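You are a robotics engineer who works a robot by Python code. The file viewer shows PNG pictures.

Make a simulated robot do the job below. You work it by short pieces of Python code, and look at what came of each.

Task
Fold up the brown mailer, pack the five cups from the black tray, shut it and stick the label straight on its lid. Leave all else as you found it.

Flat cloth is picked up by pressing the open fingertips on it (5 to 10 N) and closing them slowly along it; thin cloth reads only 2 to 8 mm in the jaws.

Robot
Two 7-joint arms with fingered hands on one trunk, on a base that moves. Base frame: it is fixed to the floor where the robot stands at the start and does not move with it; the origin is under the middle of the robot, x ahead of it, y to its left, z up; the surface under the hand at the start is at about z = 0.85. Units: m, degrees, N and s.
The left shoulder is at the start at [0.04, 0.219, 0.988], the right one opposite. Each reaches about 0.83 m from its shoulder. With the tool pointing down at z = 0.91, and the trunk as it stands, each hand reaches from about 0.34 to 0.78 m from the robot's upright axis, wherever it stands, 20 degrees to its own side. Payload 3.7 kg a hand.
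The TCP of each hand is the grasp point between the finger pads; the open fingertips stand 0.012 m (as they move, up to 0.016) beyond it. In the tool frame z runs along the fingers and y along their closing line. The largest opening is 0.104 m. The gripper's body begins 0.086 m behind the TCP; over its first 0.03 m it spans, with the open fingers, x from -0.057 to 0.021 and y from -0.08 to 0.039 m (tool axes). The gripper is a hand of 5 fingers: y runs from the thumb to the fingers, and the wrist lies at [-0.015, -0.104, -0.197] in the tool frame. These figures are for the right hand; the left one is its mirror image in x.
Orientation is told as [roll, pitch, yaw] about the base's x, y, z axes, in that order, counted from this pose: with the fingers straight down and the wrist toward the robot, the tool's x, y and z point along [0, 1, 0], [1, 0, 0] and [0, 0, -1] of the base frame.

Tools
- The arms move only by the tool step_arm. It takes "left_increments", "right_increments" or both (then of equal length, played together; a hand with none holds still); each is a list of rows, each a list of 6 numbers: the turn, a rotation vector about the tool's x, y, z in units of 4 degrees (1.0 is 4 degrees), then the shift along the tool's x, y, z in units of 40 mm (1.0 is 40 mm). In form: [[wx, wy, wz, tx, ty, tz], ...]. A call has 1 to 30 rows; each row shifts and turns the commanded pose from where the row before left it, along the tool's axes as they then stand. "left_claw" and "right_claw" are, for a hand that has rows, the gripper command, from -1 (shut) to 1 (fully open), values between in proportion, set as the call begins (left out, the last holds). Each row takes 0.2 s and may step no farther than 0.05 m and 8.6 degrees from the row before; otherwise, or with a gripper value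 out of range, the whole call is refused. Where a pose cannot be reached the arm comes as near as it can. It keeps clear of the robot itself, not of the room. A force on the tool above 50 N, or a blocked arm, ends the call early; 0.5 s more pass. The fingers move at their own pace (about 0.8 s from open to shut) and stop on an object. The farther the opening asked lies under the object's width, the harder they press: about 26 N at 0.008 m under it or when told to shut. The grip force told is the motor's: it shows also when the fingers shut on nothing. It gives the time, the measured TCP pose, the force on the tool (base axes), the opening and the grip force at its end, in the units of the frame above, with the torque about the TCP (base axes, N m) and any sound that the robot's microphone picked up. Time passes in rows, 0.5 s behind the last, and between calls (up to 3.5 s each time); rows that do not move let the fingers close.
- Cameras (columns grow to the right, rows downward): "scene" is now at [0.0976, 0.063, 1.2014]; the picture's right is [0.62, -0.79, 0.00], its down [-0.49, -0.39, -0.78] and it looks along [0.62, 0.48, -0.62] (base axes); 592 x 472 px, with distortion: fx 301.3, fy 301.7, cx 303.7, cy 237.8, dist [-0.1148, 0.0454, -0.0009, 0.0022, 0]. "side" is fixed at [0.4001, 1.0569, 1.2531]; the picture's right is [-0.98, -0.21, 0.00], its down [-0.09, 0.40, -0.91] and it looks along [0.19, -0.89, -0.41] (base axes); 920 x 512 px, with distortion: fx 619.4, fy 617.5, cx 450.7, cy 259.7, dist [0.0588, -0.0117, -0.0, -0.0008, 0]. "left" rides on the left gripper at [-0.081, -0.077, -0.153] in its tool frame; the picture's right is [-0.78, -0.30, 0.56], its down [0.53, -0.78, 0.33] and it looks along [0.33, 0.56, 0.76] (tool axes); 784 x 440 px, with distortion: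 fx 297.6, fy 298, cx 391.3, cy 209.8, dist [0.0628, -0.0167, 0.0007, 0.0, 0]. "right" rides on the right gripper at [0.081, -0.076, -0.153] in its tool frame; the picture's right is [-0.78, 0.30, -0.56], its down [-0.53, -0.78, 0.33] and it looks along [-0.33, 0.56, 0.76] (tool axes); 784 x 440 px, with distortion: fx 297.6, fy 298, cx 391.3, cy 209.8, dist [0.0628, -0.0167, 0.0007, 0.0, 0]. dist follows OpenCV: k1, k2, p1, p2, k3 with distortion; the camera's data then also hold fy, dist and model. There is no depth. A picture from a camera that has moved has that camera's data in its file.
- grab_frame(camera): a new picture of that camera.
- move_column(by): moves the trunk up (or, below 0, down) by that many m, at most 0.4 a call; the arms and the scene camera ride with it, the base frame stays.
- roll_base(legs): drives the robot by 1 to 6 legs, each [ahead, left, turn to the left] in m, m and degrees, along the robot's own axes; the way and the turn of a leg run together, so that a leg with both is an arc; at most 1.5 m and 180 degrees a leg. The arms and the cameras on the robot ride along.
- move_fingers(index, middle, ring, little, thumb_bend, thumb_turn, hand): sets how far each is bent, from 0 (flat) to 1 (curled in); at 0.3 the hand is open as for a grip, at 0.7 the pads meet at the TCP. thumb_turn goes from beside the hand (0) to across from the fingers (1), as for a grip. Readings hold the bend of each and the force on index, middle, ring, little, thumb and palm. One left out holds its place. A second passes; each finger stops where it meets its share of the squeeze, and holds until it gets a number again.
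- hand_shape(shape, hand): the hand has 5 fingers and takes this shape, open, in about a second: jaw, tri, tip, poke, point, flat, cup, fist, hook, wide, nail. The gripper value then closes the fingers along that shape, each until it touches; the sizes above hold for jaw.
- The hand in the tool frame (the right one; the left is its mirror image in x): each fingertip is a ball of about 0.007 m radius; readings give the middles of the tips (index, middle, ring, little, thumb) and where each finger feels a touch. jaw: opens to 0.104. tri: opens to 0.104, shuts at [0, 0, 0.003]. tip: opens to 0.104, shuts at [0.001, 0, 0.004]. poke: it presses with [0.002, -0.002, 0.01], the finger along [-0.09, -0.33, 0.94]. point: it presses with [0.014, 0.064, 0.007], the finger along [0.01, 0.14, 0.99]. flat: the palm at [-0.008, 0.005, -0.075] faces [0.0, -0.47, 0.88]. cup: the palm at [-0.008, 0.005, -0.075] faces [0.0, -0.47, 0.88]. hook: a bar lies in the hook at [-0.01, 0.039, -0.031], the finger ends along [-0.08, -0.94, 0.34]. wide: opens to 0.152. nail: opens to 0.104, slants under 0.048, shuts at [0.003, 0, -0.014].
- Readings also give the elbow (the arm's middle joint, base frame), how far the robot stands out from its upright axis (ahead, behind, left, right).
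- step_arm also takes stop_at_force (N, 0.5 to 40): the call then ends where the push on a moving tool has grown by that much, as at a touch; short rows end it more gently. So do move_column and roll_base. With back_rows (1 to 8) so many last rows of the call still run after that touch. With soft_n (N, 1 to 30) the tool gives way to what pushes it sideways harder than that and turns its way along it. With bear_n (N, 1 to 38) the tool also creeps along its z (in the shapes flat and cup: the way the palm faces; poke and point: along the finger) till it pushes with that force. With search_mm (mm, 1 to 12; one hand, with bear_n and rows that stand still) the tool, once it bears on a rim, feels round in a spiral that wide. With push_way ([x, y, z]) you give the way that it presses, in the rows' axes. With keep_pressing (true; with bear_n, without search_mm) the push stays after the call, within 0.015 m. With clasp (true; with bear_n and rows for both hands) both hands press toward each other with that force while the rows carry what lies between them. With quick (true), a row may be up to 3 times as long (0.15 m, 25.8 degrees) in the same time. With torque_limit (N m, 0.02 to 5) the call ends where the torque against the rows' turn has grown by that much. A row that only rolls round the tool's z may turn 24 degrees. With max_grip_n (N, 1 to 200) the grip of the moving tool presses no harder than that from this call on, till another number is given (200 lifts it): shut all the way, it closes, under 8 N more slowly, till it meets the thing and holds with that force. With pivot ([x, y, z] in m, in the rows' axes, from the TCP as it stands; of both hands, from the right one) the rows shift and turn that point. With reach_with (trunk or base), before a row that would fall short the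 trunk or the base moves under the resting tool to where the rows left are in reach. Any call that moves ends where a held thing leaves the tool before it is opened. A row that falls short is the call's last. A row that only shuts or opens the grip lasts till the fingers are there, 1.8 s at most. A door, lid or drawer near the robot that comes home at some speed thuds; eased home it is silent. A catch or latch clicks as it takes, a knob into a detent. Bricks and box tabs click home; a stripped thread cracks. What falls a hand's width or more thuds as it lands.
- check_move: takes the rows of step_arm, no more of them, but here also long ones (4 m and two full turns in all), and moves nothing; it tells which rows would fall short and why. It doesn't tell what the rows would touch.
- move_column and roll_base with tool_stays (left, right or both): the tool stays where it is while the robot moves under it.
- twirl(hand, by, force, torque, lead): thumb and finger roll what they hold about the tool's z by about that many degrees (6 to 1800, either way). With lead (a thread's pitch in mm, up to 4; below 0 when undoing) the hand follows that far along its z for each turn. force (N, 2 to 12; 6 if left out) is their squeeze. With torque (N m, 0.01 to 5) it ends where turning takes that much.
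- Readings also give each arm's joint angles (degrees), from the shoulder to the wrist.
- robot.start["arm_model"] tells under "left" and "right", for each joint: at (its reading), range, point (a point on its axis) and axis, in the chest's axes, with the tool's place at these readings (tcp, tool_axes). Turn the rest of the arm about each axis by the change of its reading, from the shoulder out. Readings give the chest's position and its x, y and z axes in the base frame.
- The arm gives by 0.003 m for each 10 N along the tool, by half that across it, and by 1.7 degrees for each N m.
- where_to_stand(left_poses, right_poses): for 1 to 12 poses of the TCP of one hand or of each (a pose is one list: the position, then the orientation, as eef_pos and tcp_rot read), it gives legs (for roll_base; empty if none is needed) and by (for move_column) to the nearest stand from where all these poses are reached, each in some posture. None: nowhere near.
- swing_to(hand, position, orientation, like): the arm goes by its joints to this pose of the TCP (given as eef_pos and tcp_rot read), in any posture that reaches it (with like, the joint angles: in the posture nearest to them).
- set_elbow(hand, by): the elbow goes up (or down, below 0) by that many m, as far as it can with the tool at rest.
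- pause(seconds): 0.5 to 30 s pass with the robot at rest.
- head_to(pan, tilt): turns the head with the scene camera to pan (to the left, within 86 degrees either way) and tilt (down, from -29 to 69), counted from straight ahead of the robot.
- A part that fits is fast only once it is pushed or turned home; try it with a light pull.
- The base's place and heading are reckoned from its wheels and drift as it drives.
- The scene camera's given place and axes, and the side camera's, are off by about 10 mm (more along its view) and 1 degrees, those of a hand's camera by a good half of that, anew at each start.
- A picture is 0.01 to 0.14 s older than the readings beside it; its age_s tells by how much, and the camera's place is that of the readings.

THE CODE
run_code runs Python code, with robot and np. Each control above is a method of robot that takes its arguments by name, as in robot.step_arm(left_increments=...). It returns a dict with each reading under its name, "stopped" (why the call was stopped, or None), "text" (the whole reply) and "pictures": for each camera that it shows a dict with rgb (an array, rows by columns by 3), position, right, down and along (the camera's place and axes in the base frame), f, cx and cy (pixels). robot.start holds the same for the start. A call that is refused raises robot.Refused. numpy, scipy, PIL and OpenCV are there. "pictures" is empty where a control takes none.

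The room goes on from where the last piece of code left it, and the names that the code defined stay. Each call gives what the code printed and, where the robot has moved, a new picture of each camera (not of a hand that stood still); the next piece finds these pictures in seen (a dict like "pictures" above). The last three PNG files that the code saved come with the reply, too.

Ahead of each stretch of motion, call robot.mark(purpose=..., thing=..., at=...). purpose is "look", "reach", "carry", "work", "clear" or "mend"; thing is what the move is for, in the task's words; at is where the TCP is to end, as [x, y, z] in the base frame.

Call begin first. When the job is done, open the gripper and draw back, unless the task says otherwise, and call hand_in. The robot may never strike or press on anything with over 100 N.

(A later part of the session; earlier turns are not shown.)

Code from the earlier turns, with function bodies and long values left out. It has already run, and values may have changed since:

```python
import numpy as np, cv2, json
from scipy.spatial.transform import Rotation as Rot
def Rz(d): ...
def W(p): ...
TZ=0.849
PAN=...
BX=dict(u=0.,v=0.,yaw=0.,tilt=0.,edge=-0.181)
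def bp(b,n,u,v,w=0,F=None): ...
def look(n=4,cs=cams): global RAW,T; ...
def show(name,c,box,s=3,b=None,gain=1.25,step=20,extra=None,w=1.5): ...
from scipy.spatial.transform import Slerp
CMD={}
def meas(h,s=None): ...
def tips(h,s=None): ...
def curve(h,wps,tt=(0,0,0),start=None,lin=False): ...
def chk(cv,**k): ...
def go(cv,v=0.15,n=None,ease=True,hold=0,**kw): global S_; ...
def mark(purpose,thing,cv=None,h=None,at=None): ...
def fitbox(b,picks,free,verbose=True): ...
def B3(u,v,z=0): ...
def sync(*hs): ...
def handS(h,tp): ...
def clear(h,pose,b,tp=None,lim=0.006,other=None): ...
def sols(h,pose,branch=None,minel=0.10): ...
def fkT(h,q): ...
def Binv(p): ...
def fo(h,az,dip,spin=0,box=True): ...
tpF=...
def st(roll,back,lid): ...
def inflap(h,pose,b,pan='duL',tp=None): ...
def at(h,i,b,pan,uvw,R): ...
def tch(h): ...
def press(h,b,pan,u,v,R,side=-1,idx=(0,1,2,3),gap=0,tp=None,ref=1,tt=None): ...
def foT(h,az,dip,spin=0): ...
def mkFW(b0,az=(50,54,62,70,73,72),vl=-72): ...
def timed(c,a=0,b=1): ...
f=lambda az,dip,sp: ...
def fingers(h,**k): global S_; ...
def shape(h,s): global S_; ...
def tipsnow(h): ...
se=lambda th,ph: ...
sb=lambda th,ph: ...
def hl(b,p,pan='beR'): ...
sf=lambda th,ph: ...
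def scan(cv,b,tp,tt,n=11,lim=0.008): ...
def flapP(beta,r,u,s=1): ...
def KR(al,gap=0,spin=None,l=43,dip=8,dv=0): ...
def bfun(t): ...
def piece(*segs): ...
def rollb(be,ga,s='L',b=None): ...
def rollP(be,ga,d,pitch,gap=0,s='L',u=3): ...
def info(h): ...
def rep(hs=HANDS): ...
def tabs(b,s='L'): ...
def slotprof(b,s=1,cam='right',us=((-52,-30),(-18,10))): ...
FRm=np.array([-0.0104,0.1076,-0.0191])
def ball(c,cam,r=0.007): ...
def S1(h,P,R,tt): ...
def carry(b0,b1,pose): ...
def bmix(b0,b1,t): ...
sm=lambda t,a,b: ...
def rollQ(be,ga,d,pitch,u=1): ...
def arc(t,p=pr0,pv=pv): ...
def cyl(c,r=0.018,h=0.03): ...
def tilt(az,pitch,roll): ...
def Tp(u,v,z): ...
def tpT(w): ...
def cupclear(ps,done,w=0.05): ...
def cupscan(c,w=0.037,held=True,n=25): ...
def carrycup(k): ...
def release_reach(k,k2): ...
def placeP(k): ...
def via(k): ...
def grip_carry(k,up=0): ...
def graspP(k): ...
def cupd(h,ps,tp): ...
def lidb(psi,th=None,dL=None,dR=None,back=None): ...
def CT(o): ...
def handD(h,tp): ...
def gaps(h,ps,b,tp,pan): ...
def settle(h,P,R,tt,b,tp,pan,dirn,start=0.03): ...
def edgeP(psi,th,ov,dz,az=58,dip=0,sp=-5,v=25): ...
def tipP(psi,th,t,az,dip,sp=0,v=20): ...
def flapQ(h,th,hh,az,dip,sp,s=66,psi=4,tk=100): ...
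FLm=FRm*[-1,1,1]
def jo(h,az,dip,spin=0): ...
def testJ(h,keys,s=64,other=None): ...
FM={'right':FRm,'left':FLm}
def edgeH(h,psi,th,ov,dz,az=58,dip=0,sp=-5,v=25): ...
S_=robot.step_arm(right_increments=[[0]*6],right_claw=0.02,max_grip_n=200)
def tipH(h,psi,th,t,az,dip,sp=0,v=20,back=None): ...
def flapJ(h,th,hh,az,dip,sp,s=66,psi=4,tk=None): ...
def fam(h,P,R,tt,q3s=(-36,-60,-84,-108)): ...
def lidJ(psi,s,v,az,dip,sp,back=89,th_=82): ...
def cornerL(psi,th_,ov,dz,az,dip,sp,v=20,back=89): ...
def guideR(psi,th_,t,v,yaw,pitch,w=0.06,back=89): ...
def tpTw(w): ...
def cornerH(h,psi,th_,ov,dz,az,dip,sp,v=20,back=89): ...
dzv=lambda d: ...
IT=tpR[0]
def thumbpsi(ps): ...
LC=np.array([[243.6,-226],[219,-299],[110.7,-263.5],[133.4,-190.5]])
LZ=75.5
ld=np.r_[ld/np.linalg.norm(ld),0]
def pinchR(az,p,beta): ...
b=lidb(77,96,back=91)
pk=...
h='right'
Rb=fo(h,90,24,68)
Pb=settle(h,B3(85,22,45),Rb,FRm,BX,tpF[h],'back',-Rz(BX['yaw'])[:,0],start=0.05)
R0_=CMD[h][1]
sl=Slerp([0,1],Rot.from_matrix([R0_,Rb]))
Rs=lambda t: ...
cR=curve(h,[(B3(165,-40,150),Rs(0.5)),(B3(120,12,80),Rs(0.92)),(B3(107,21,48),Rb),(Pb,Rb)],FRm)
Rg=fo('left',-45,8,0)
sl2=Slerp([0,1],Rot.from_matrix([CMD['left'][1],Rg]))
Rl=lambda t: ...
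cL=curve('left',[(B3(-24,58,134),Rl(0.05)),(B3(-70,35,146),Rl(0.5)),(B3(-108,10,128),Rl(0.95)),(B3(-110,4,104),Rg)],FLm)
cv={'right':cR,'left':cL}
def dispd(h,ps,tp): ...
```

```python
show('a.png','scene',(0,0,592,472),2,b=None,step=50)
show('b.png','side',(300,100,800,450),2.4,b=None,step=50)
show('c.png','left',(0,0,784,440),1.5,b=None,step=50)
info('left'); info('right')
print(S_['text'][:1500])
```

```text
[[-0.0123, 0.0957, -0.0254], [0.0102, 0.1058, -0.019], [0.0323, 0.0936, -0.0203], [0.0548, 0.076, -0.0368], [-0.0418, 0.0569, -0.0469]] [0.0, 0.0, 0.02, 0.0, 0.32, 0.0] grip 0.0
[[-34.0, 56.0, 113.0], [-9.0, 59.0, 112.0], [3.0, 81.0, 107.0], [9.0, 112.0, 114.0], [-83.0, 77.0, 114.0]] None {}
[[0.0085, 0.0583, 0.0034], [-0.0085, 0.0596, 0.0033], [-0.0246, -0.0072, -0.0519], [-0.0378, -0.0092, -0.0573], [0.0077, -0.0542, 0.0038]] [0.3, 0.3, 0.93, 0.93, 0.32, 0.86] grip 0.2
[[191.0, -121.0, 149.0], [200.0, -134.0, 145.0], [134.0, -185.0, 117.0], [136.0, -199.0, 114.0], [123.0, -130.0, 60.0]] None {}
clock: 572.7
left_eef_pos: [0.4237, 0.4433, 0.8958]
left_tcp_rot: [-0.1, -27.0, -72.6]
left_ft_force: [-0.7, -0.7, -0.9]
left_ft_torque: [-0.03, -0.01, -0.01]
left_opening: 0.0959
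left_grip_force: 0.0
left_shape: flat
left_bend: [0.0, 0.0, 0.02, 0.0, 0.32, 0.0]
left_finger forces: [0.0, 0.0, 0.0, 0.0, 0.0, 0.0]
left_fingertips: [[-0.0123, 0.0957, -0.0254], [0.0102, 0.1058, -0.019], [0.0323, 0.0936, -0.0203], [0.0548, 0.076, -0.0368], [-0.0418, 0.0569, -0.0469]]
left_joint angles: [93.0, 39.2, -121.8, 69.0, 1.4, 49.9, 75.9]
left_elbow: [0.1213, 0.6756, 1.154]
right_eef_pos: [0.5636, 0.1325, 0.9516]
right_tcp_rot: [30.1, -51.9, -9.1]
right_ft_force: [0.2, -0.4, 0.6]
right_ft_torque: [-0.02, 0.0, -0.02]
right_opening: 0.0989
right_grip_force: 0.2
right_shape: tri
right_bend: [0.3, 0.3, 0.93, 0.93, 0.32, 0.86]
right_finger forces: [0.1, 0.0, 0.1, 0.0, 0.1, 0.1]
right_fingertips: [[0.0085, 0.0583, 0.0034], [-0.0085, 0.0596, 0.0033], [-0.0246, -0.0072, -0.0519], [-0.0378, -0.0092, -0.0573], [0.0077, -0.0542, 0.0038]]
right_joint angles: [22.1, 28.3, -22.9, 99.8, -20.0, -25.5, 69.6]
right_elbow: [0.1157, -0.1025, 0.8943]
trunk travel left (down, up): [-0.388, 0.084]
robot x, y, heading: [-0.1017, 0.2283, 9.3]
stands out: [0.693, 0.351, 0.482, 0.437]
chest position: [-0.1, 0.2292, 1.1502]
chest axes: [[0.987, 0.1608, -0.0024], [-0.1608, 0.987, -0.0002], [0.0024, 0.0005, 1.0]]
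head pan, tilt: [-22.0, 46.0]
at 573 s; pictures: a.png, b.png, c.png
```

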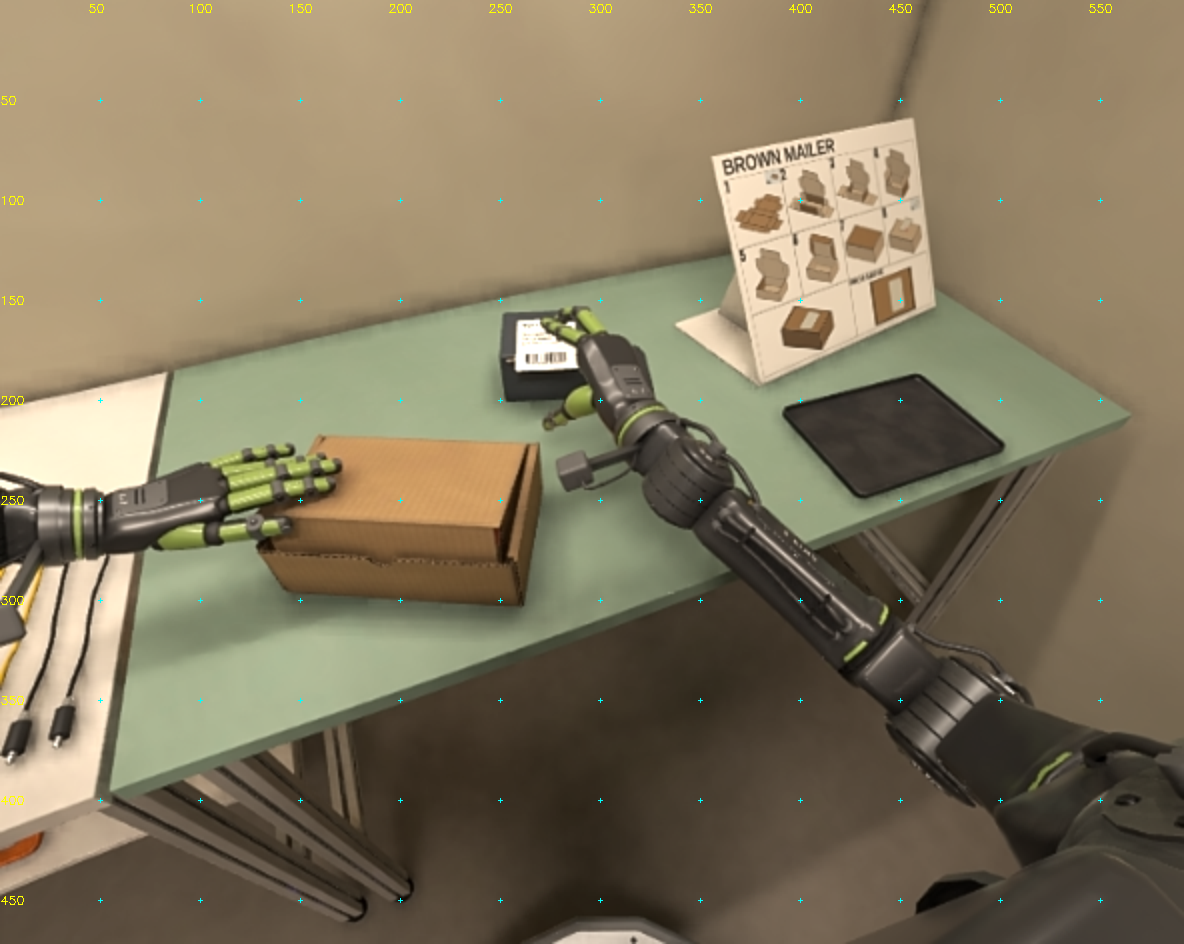

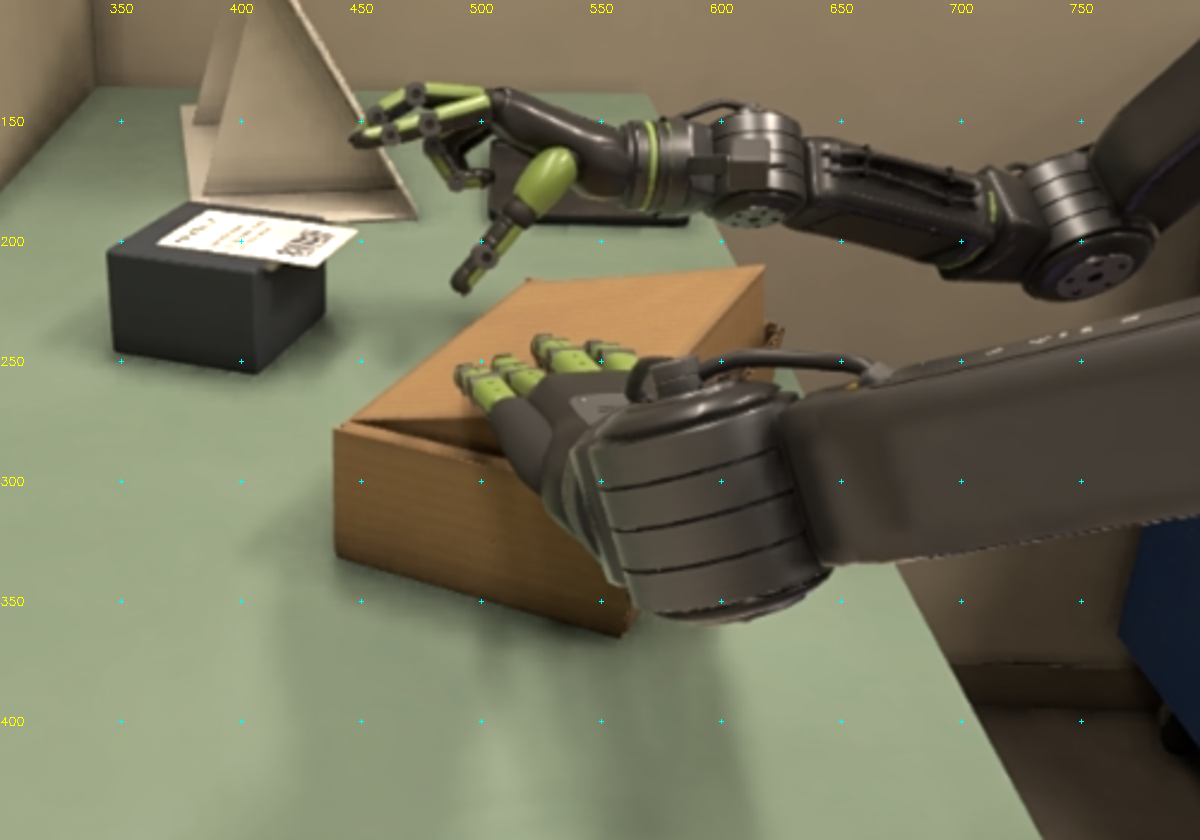

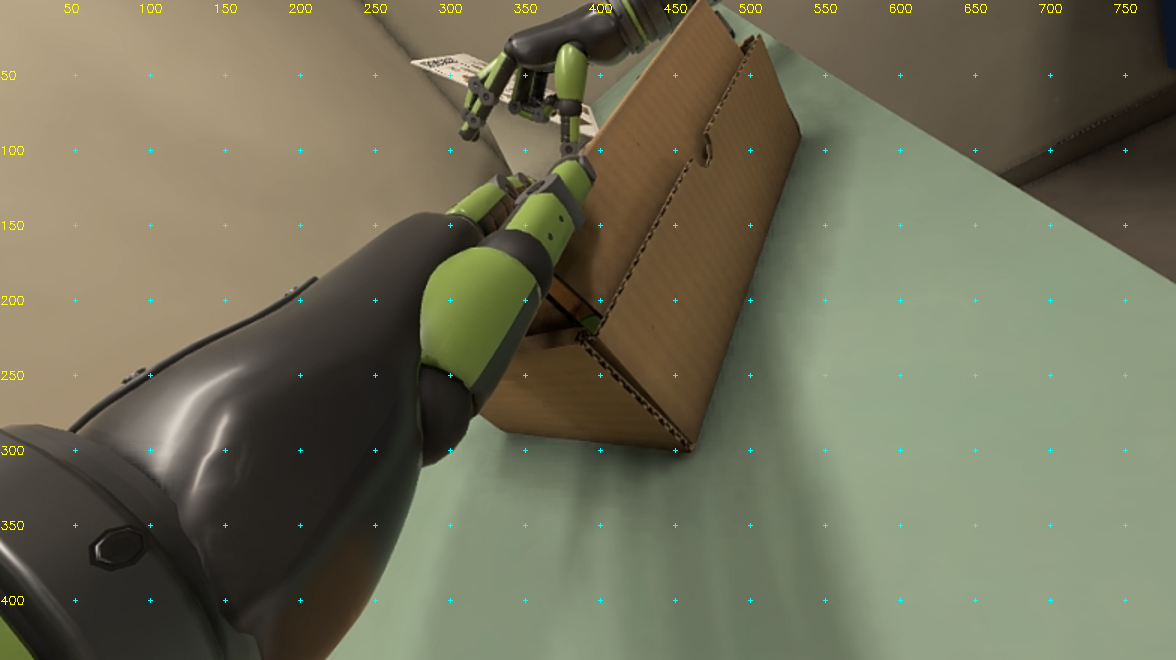

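```python
print(tpF)
try: print(PAN)
except Exception as e: print(e)
for h in cv:
    print(h,[np.round(Binv(cv[h][0](t)[0]+cv[h][0](t)[1]@FM[h])).tolist() for t in np.linspace(0,1,7)],cv[h][1])
```

```text
{'left': array([[-0.0127,  0.0963, -0.0232],
       [ 0.0106,  0.1062, -0.0207],
       [ 0.0329,  0.0967, -0.0239],
       [ 0.0547,  0.0748, -0.038 ],
       [-0.0405,  0.0575, -0.047 ]]), 'right': array([[ 0.0127,  0.0963, -0.0232],
       [-0.0106,  0.1062, -0.0207],
       [-0.0329,  0.0967, -0.0239],
       [-0.0547,  0.0748, -0.038 ],
       [ 0.0405,  0.0575, -0.047 ]])}
{'base': (None, None, None, [(-77, -120.7), (77, -120.7), (77, 120.7), (-77, 120.7)]), 'front': ('base', (-77, 0), (0, 1), [(-77, -118), (-77, 118), (-150, 118), (-150, 11.4), (-142, 8), (-139, 0), (-142, -8), (-150, -11.4), (-150, -118)]), 'back': ('base', (77.3, 0), (0, -1), [(77.3, -118), (151, -118), (151, 118), (77.3, 118)]), 'lid': ('back', (151, 0), (0, -1), [(151, -111), (302, -111), (302, 111), (151, 111)]), 'tuck': ('lid', (302, 0), (0, -1), [(302, -106), (350, -106), (364, -100), (370, -86), (370, 86), (364, 100), (350, 106), (302, 106)]), 'feL': ('front', (0, 118), (1, 0), [(-80, 118), (-80, 186), (-84, 190.5), (-132.4, 190.5), (-145, 165.5), (-148, 118)]), 'beL': ('back', (0, 118), (1, 0), [(80, 118), (80, 186), (84, 191), (132.3, 191), (145.3, 166), (149, 118)]), 'duL': ('lid', (0, 111), (1, 0), [(153, 111), (156, 124), (167, 140), (188, 158), (215.6, 175), (272, 175), (295, 111)]), 'outL': ('base', (0, 120.7), (1, 0), [(-78, 120.7), (78, 120.7), (78, 194.7), (-78, 194.7)]), 'topL': ('outL', (0, 194.7), (1, 0), [(-74.5, 194.7), (74.5, 194.7), (74.3, 201.5), (-74.3, 201.5)]), 'inL': ('topL', (0, 201.5), (1, 0), [(-74.3, 201.5), (74.3, 201.5), (71.3, 272.6), (-71.3, 272.6)]), 'feR':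 ('front', (0, -118), (-1, 0), [(-80, -118), (-80, -186), (-84, -190.5), (-132.4, -190.5), (-145, -165.5), (-148, -118)]), 'beR': ('back', (0, -118), (-1, 0), [(80, -118), (80, -186), (84, -191), (132.3, -191), (145.3, -166), (149, -118)]), 'duR': ('lid', (0, -111), (-1, 0), [(153, -111), (156, -124), (167, -140), (188, -158), (215.6, -175), (272, -175), (295, -111)]), 'outR': ('base', (0, -120.7), (-1, 0), [(-78, -120.7), (78, -120.7), (78, -194.7), (-78, -194.7)]), 'topR': ('outR', (0, -194.7), (-1, 0), [(-74.5, -194.7), (74.5, -194.7), (74.3, -201.5), (-74.3, -201.5)]), 'inR': ('topR', (0, -201.5), (-1, 0), [(-74.3, -201.5), (74.3, -201.5), (71.3, -272.6), (-71.3, -272.6)])}
right [[217.0, -145.0, 194.0], [197.0, -103.0, 183.0], [178.0, -66.0, 166.0], [162.0, -35.0, 146.0], [143.0, -10.0, 120.0], [123.0, 9.0, 87.0], [96.0, 22.0, 45.0]] 0.341602374128789
left [[-8.0, 58.0, 113.0], [-23.0, 58.0, 133.0], [-43.0, 48.0, 142.0], [-67.0, 36.0, 146.0], [-91.0, 23.0, 141.0], [-108.0, 10.0, 128.0], [-110.0, 4.0, 104.0]] 0.1534094942914298
at 573 s; pictures: none, as the robot has not moved
```

```python
Rb=fo('right',92,23,70)
for Pb in [(97,15,45),(99,15,45)]:
    ps=(B3(*Pb)-Rb@FRm,Rb)
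    print(Pb,np.round(Binv(ps[0]+tpF['right']@Rb.T)).tolist(),clear('right',ps,BX,tpF['right'],lim=0.008),[ (round(s[0]),np.round(s[1]).tolist()) for s in sols('right',ps,False,minel=0.05)[:1]])
Pb=B3(98,15,45)
cR=curve('right',[(B3(165,-40,150),fo('right',72,10,50)),(B3(118,4,85),fo('right',88,20,66)),(Pb,Rb)],FRm)
RL=fo('left',-45,8,0)
cL=curve('left',[(B3(-40,50,140),None),(B3(-98,18,136),fo('left',-50,8,0)),(B3(-108,4,92),RL)],FLm)
cv={'right':cR,'left':cL}
scan(cv,BX,tpF,FM,n=13)
for t in np.linspace(0,1,9): print(dispd('right',cR[0](t),tpF['right']))
chk(cv,v=0.15)
```

```text
(97, 15, 45) [[85.0, 12.0, 68.0], [97.0, 13.0, 46.0], [102.0, -4.0, 29.0], [108.0, -36.0, 19.0], [71.0, -21.0, 108.0]] {'idxT/back': 2, 'palm/back': 6, 'idxT/lid': 4, 'palm/beR': 7, 'palm/outR': 2, 'palm/topR': 6, 'palm/inR': 7} [(51, [53.0, 31.0, -48.0, 66.0, 111.0, -64.0, 5.0])]
(99, 15, 45) [[87.0, 12.0, 68.0], [99.0, 13.0, 46.0], [104.0, -4.0, 29.0], [110.0, -36.0, 19.0], [73.0, -21.0, 108.0]] {'idxT/back': 4, 'idxT/lid': 6, 'palm/outR': 4, 'palm/topR': 8} [(51, [53.0, 31.0, -48.0, 65.0, 111.0, -64.0, 5.0])]
0.00 r [217, -145, 194] {} 44 l [-8, 58, 113] {'idx/lid': 5, 'idxT/lid': -1, 'midT/lid': 8, 'thb/lid': 5, 'thbT/lid': 0, 'idx/tuck': 6, 'thb/tuck': 5, 'thbT/tuck': 0, 'idx/duL': 8} 47
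0.08 r [211, -134, 193] {} 41 l [-17, 57, 124] {} 47
0.17 r [205, -121, 191] {} 40 l [-27, 55, 134] {} 47
0.25 r [199, -108, 186] {} 41 l [-37, 51, 140] {} 47
0.33 r [192, -94, 180] {} 43 l [-48, 46, 140] {} 50
0.42 r [185, -79, 173] {} 46 l [-61, 39, 140] {} 50
0.50 r [177, -64, 165] {} 51 l [-74, 32, 139] {} 49
0.58 r [169, -49, 155] {} 57 l [-87, 25, 138] {} 44
0.67 r [160, -33, 144] {} 61 l [-96, 20, 137] {} 41
0.75 r [144, -16, 123] {} 58 l [-101, 16, 133] {} 38
0.83 r [126, -2, 98] {} 55 l [-105, 11, 123] {} 36
0.92 r [111, 8, 72] {} 52 l [-108, 7, 109] {} 35
1.00 r [98, 15, 45] {'idxT/back': 3, 'palm/back': 7, 'idxT/lid': 5, 'palm/beR': 8, 'palm/outR': 3, 'palm/topR': 7, 'palm/inR': 8} 51 l [-108, 4, 92] {} 34
(('litT', np.float64(91.2)), ('litT', np.float64(92.9)))
(('litT', np.float64(84.4)), ('litT', np.float64(90.9)))
(('litT', np.float64(76.3)), ('litT', np.float64(87.1)))
(('litT', np.float64(67.7)), ('litT', np.float64(80.7)))
(('litT', np.float64(56.9)), ('litT', np.float64(73.2)))
(('litT', np.float64(45.8)), ('litT', np.float64(66.4)))
(('litT', np.float64(45.7)), ('litT', np.float64(70.9)))
(('lit', np.float64(58.4)), ('lit', np.float64(85.6)))
(('lit', np.float64(83.5)), ('lit', np.float64(101.0)))
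rows 15 every row is in reach
left fingertips at the last pose, as now bent (base frame): [[0.324, 0.341, 0.941], [0.349, 0.342, 0.941], [0.363, 0.361, 0.936], [0.371, 0.393, 0.94], [0.277, 0.366, 0.939]]
right fingertips at the last pose, as now bent (base frame): [[0.494, 0.285, 0.904], [0.499, 0.279, 0.889], [0.482, 0.194, 0.908], [0.487, 0.183, 0.9], [0.406, 0.216, 0.914]]
at 573 s; pictures: scene, side
```

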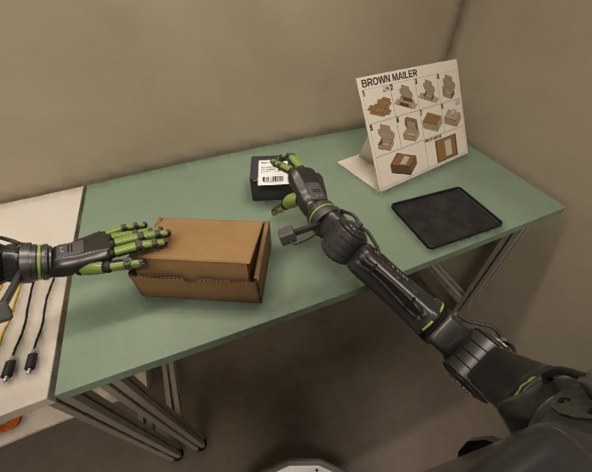

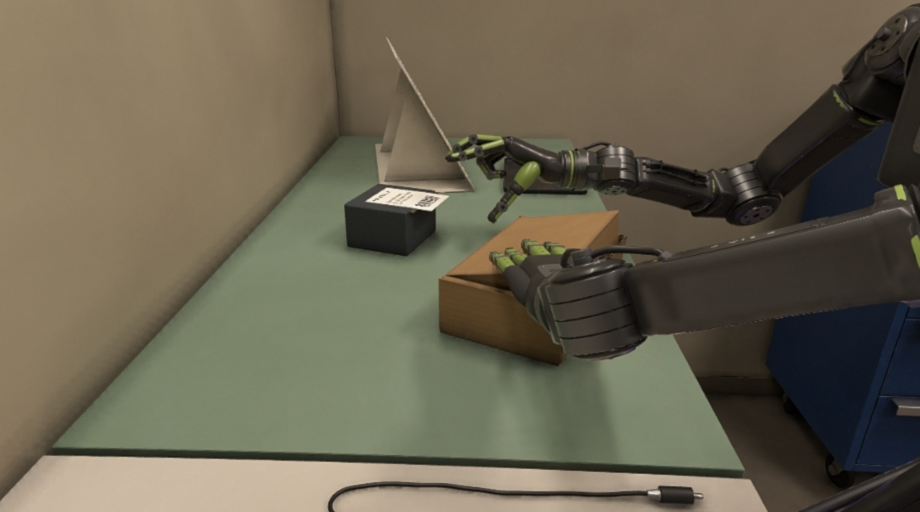

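```python
Pb=B3(97,15,45)
robot.mark(purpose='mend',thing='lid of the brown mailer',at=[round(float(x),4) for x in W(Pb-Rb@FRm)])
shape('right','flat')
cR=curve('right',[(B3(165,-40,150),fo('right',72,10,50)),(B3(118,4,85),fo('right',88,20,66)),(Pb,Rb)],FRm)
cL=curve('left',[(B3(-40,50,140),None),(B3(-100,18,138),fo('left',-50,8,0)),(B3(-106,4,94),RL)],FLm)
cv={'right':cR,'left':cL}
go(cv,v=0.14); info('left'); info('right')
look(4)
show('a.png','scene',(80,150,380,380),4,b=BX,step=20)
show('b.png','side',(400,150,700,400),4,b=BX,step=20)
show('c.png','left',(200,0,700,400),2.4,b=None,step=50)
```

```text
t 573.6 stopped: None {}
  right tcp [  68.3 -222.7  102.7] err [ 0.1 -0.1  0.1] 0.0deg F [-1.  -0.3  0.4] ff [0.1, 0.0, 0.0, 0.0, 0.0, 0.0] open 0.0 q [22, 28, -23, 100, -20, -26, 70] elb z 0.05
[[0.0125, 0.0954, -0.0222], [-0.0101, 0.1043, -0.0168], [-0.0328, 0.0923, -0.019], [-0.0563, 0.0689, -0.0296], [0.0469, 0.0537, -0.0464]] [0.0, 0.02, 0.05, 0.11, 0.33, 0.05]
t 577.7 stopped: None {}
  left tcp [-147.    89.2   20.2] err [ 1.7  1.8 -0.6] 0.1deg F [ 0.1 -0.4  0.2] ff [0.0, 0.0, 0.1, 0.0, 0.0, 0.0] open 0.0959 q [86, 61, -117, 110, 6, 18, 63] elb z 0.28
  right tcp [-27.3 -95.7  54.5] err [-0.4 -0.  -0.5] 0.2deg F [-0.3 -0.2 -0.1] ff [0.0, 0.0, 0.0, 0.0, 0.0, 0.1] open 0.0 q [63, 36, -69, 66, 129, -55, -1] elb z 0.18
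[[-0.0123, 0.0957, -0.0254], [0.0102, 0.1058, -0.019], [0.0323, 0.0936, -0.0203], [0.0548, 0.076, -0.0368], [-0.0418, 0.0569, -0.0469]] [0.0, 0.0, 0.02, 0.0, 0.32, 0.0] grip 0.0
[[-131.0, -0.0, 92.0], [-106.0, 7.0, 92.0], [-98.0, 31.0, 87.0], [-99.0, 63.0, 92.0], [-183.0, 10.0, 90.0]] None {}
[[0.0106, 0.0941, -0.021], [-0.0098, 0.1049, -0.0192], [-0.0329, 0.0983, -0.0247], [-0.0552, 0.0743, -0.0364], [0.0397, 0.0568, -0.0469]] [0.01, 0.0, 0.0, 0.01, 0.32, 0.0] grip 0.1
[[83.0, 10.0, 65.0], [95.0, 13.0, 45.0], [104.0, -4.0, 28.0], [106.0, -36.0, 17.0], [70.0, -22.0, 106.0]] None {}
at 578 s; pictures: scene, right, left, side, a.png, b.png, c.png
```

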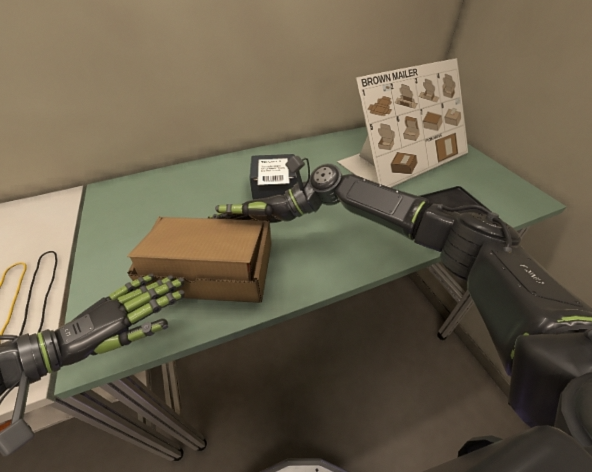

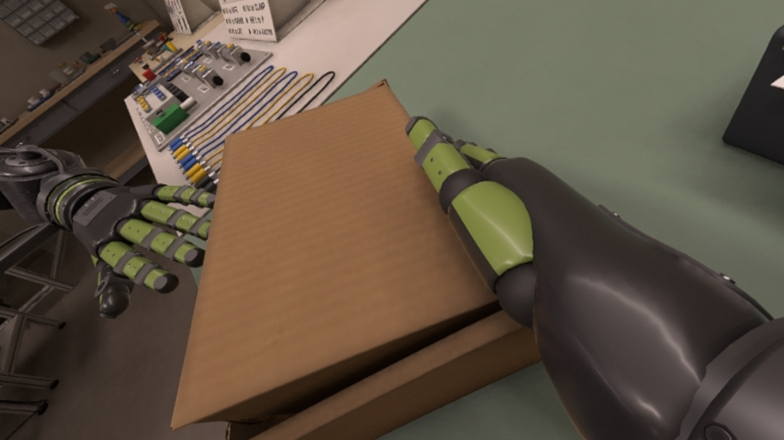

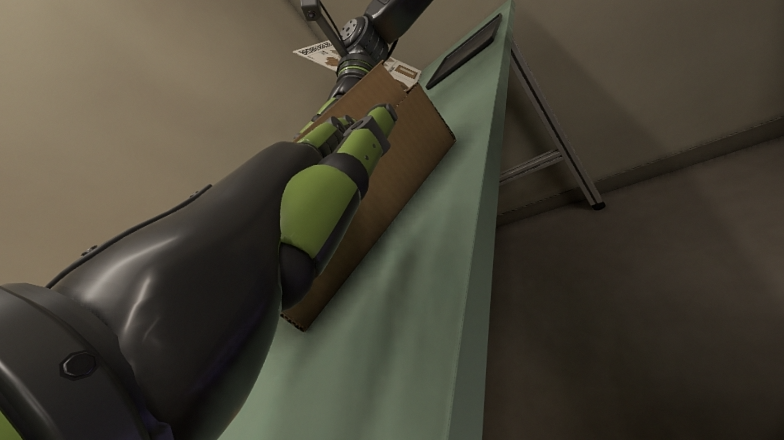

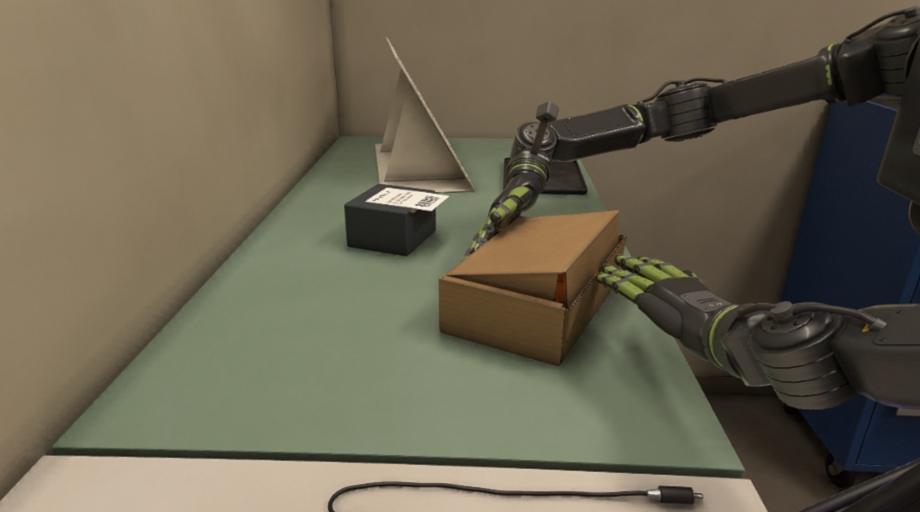

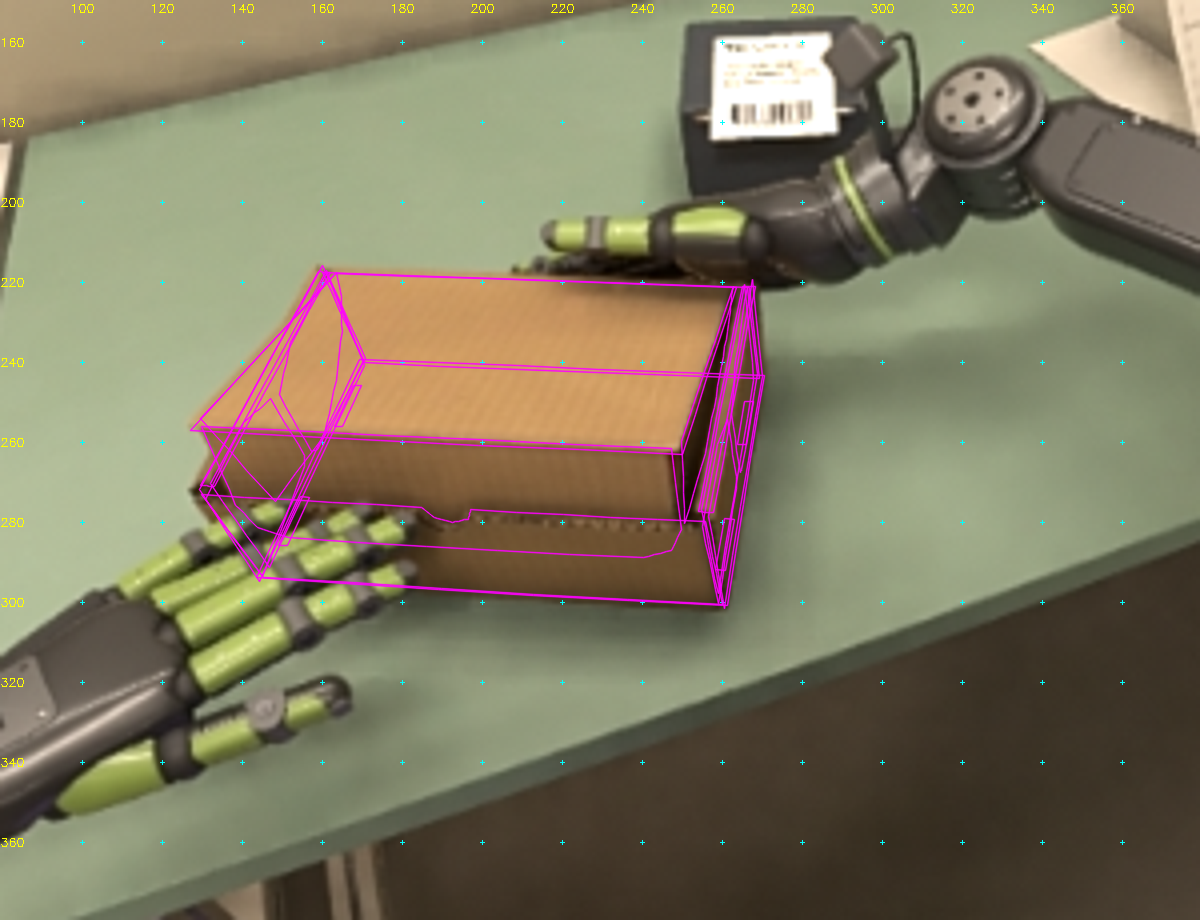

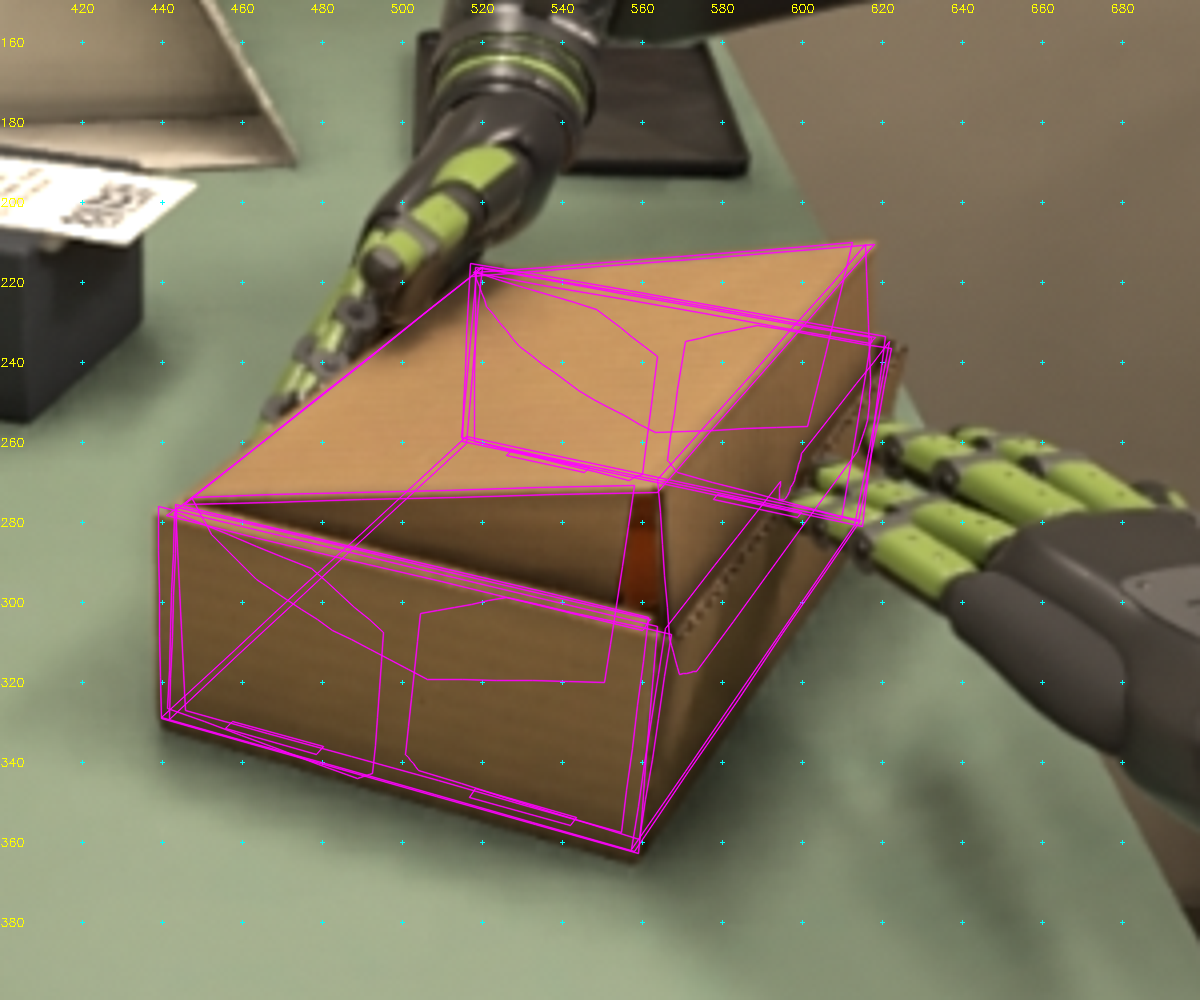

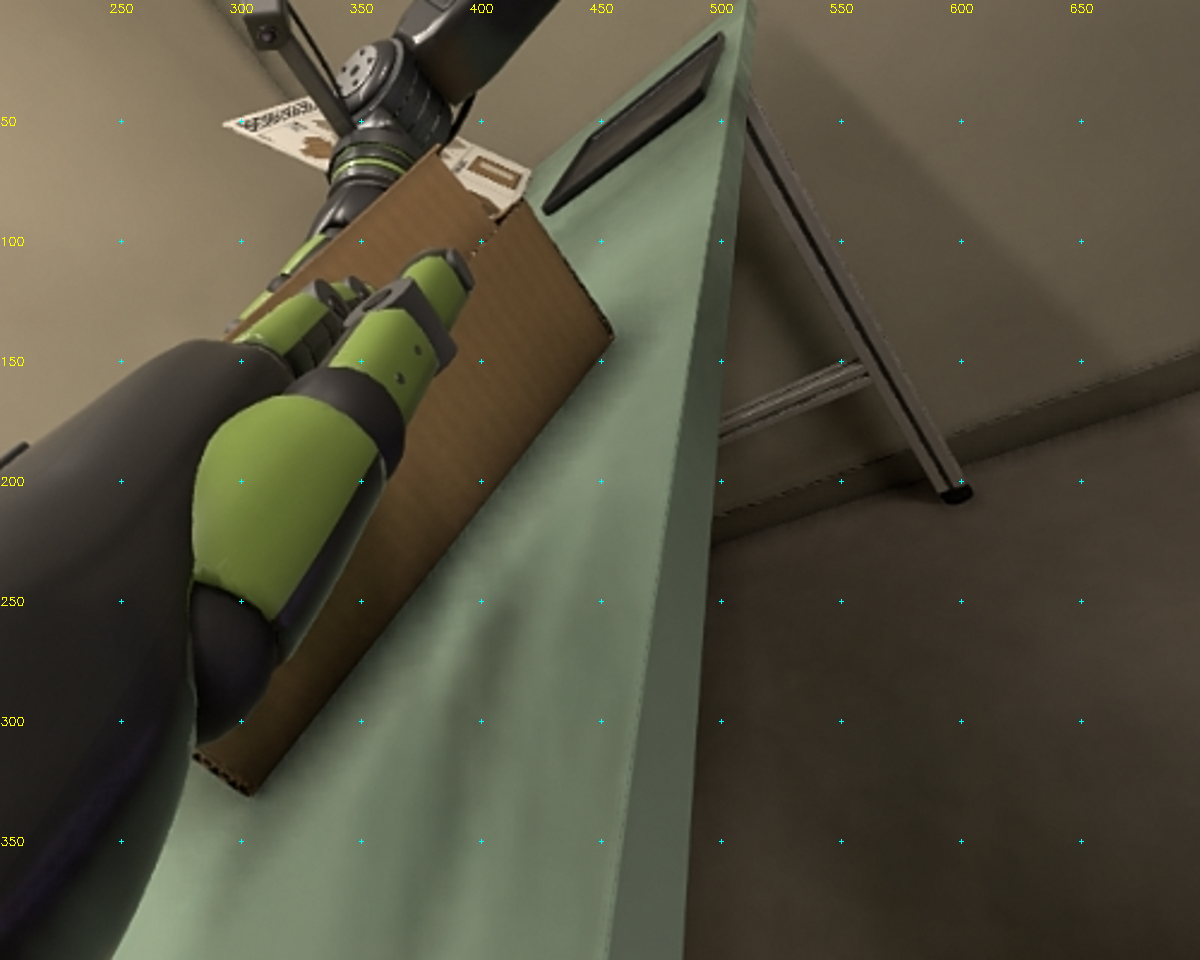

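```python
tpF['left']=np.array(S_['left_fingertips'])
wp=[]
for psi,th_,t in [(75.6,110,21),(70,109,23),(63,107,26),(56,104,29)]:
    P,R,b=tipH('left',psi,th_,t,45,8,0,4); wp.append((P,R))
    ps=(P-R@FLm,R); print(psi,th_,np.round(Binv(P),1),gaps('left',ps,b,tpF['left'],'tuck')[1],clear('left',ps,b,tpF['left'],lim=0.004),round(sols('left',ps,False)[0][0]),'tip',np.round(Binv(bp(b,'tuck',370,0)))[[0,2]])
for psi,th_ in [(52,82),(58,82),(58,60),(58,30),(58,0),(58,-30),(58,-65)]:
    b=lidb(psi,th_); print(psi,th_,np.round(Binv(bp(b,'tuck',302,0)))[[0,2]],np.round(Binv(bp(b,'tuck',370,0)))[[0,2]])
```

```text
75.6 110 [-85.   -4.   90.1] {'ring': (np.float64(0.0), [330, 20]), 'lit': (np.float64(0.4), [325, 53]), 'mid': (np.float64(7.3), [324, -3])} {'ringT/front': 1, 'ringT/tuck': 0, 'litT/tuck': 0} 37 tip [-65.  45.]
70 109 [-83.9  -4.  103.9] {'ring': (np.float64(-0.0), [331, 20]), 'lit': (np.float64(0.9), [327, 53]), 'mid': (np.float64(7.9), [326, -3])} {'ringT/tuck': 0, 'litT/tuck': 1} 36 tip [-69.  59.]
63 107 [-81.3  -4.  120.8] {'ring': (np.float64(0.0), [333, 20]), 'lit': (np.float64(1.6), [329, 53])} {'ringT/tuck': 0, 'litT/tuck': 2} 35 tip [-72.  77.]
56 104 [-77.4  -4.  138.1] {'ring': (np.float64(-0.0), [335, 20]), 'lit': (np.float64(2.4), [331, 53])} {'ringT/tuck': 0, 'litT/tuck': 2} 34 tip [-74.  95.]
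52 82 [-45. 168.] [-94. 121.]
58 82 [-54. 155.] [-98. 103.]
58 60 [-54. 155.] [-114.  123.]
58 30 [-54. 155.] [-122.  157.]
58 0 [-54. 155.] [-112.  191.]
58 -30 [-54. 155.] [-86. 215.]
58 -65 [-54. 155.] [-46. 222.]
at 578 s; pictures: none, as the robot has not moved
```

```python
wp=[]
for psi,th_,t in [(75.6,112,16),(70,112,18),(63,110,21),(55,106,24)]:
    P,R,b=tipH('left',psi,th_,t,45,8,0,-6); wp.append((P,R)); print(np.round(Binv(P),1),clear('left',(P-R@FLm,R),b,tpF['left'],lim=0.006))
cv={'left':curve('left',wp,FLm)}
mark('mend','lid of the brown mailer',cv)
go(cv,v=0.045); info('left'); info('right')
look(4); b=lidb(55,106)
show('a.png','scene',(80,150,380,380),4,b=b,step=20)
show('b.png','side',(400,150,700,400),4,b=b,step=20)
```

```text
[-84.6   6.   94.7] {'ringT/front': 6, 'ringT/tuck': 0, 'litT/tuck': 0}
[-82.5   6.  108. ] {'ringT/tuck': 0, 'litT/tuck': 1}
[-79.2   6.  124.6] {'ringT/tuck': 0, 'litT/tuck': 1}
[-73.8   6.  144.5] {'ringT/tuck': 0, 'litT/tuck': 2}
t 580.0 stopped: None {}
  left tcp [-117.8   74.6   72.2] err [ 0.8 -0.9  0.9] 0.2deg F [-0.4  1.   0.2] ff [0.1, 0.1, 0.2, 0.5, 0.1, 0.0] open 0.0959 q [97, 57, -121, 108, 6, 19, 72] elb z 0.31
  right tcp [-27.3 -95.8  54.9] err [-0.3 -0.2 -0.1] 0.3deg F [-0.4 -0.4  1.2] ff [0.1, 0.0, 0.2, 0.0, 0.0, 0.0] open 0.0 q [63, 36, -69, 66, 129, -55, -1] elb z 0.18
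[[-0.0123, 0.0957, -0.0254], [0.0102, 0.1058, -0.019], [0.0334, 0.1001, -0.0279], [0.0548, 0.076, -0.0368], [-0.0418, 0.0569, -0.0469]] [0.0, 0.0, 0.0, 0.0, 0.32, 0.0] grip 0.1
[[-98.0, -1.0, 145.0], [-74.0, 7.0, 145.0], [-64.0, 30.0, 149.0], [-67.0, 63.0, 144.0], [-151.0, 10.0, 142.0]] [None, None, None, [0.0574, 0.0775, -0.0324], None] {}
[[0.0123, 0.097, -0.0252], [-0.0098, 0.1049, -0.0192], [-0.0329, 0.0983, -0.0247], [-0.0552, 0.0743, -0.0364], [0.04, 0.0574, -0.0473]] [0.0, 0.0, 0.0, 0.01, 0.32, 0.0] grip 0.0
[[87.0, 11.0, 69.0], [95.0, 12.0, 46.0], [104.0, -4.0, 29.0], [106.0, -37.0, 18.0], [71.0, -21.0, 107.0]] None {}
at 580 s; pictures: scene, left, side, a.png, b.png
```

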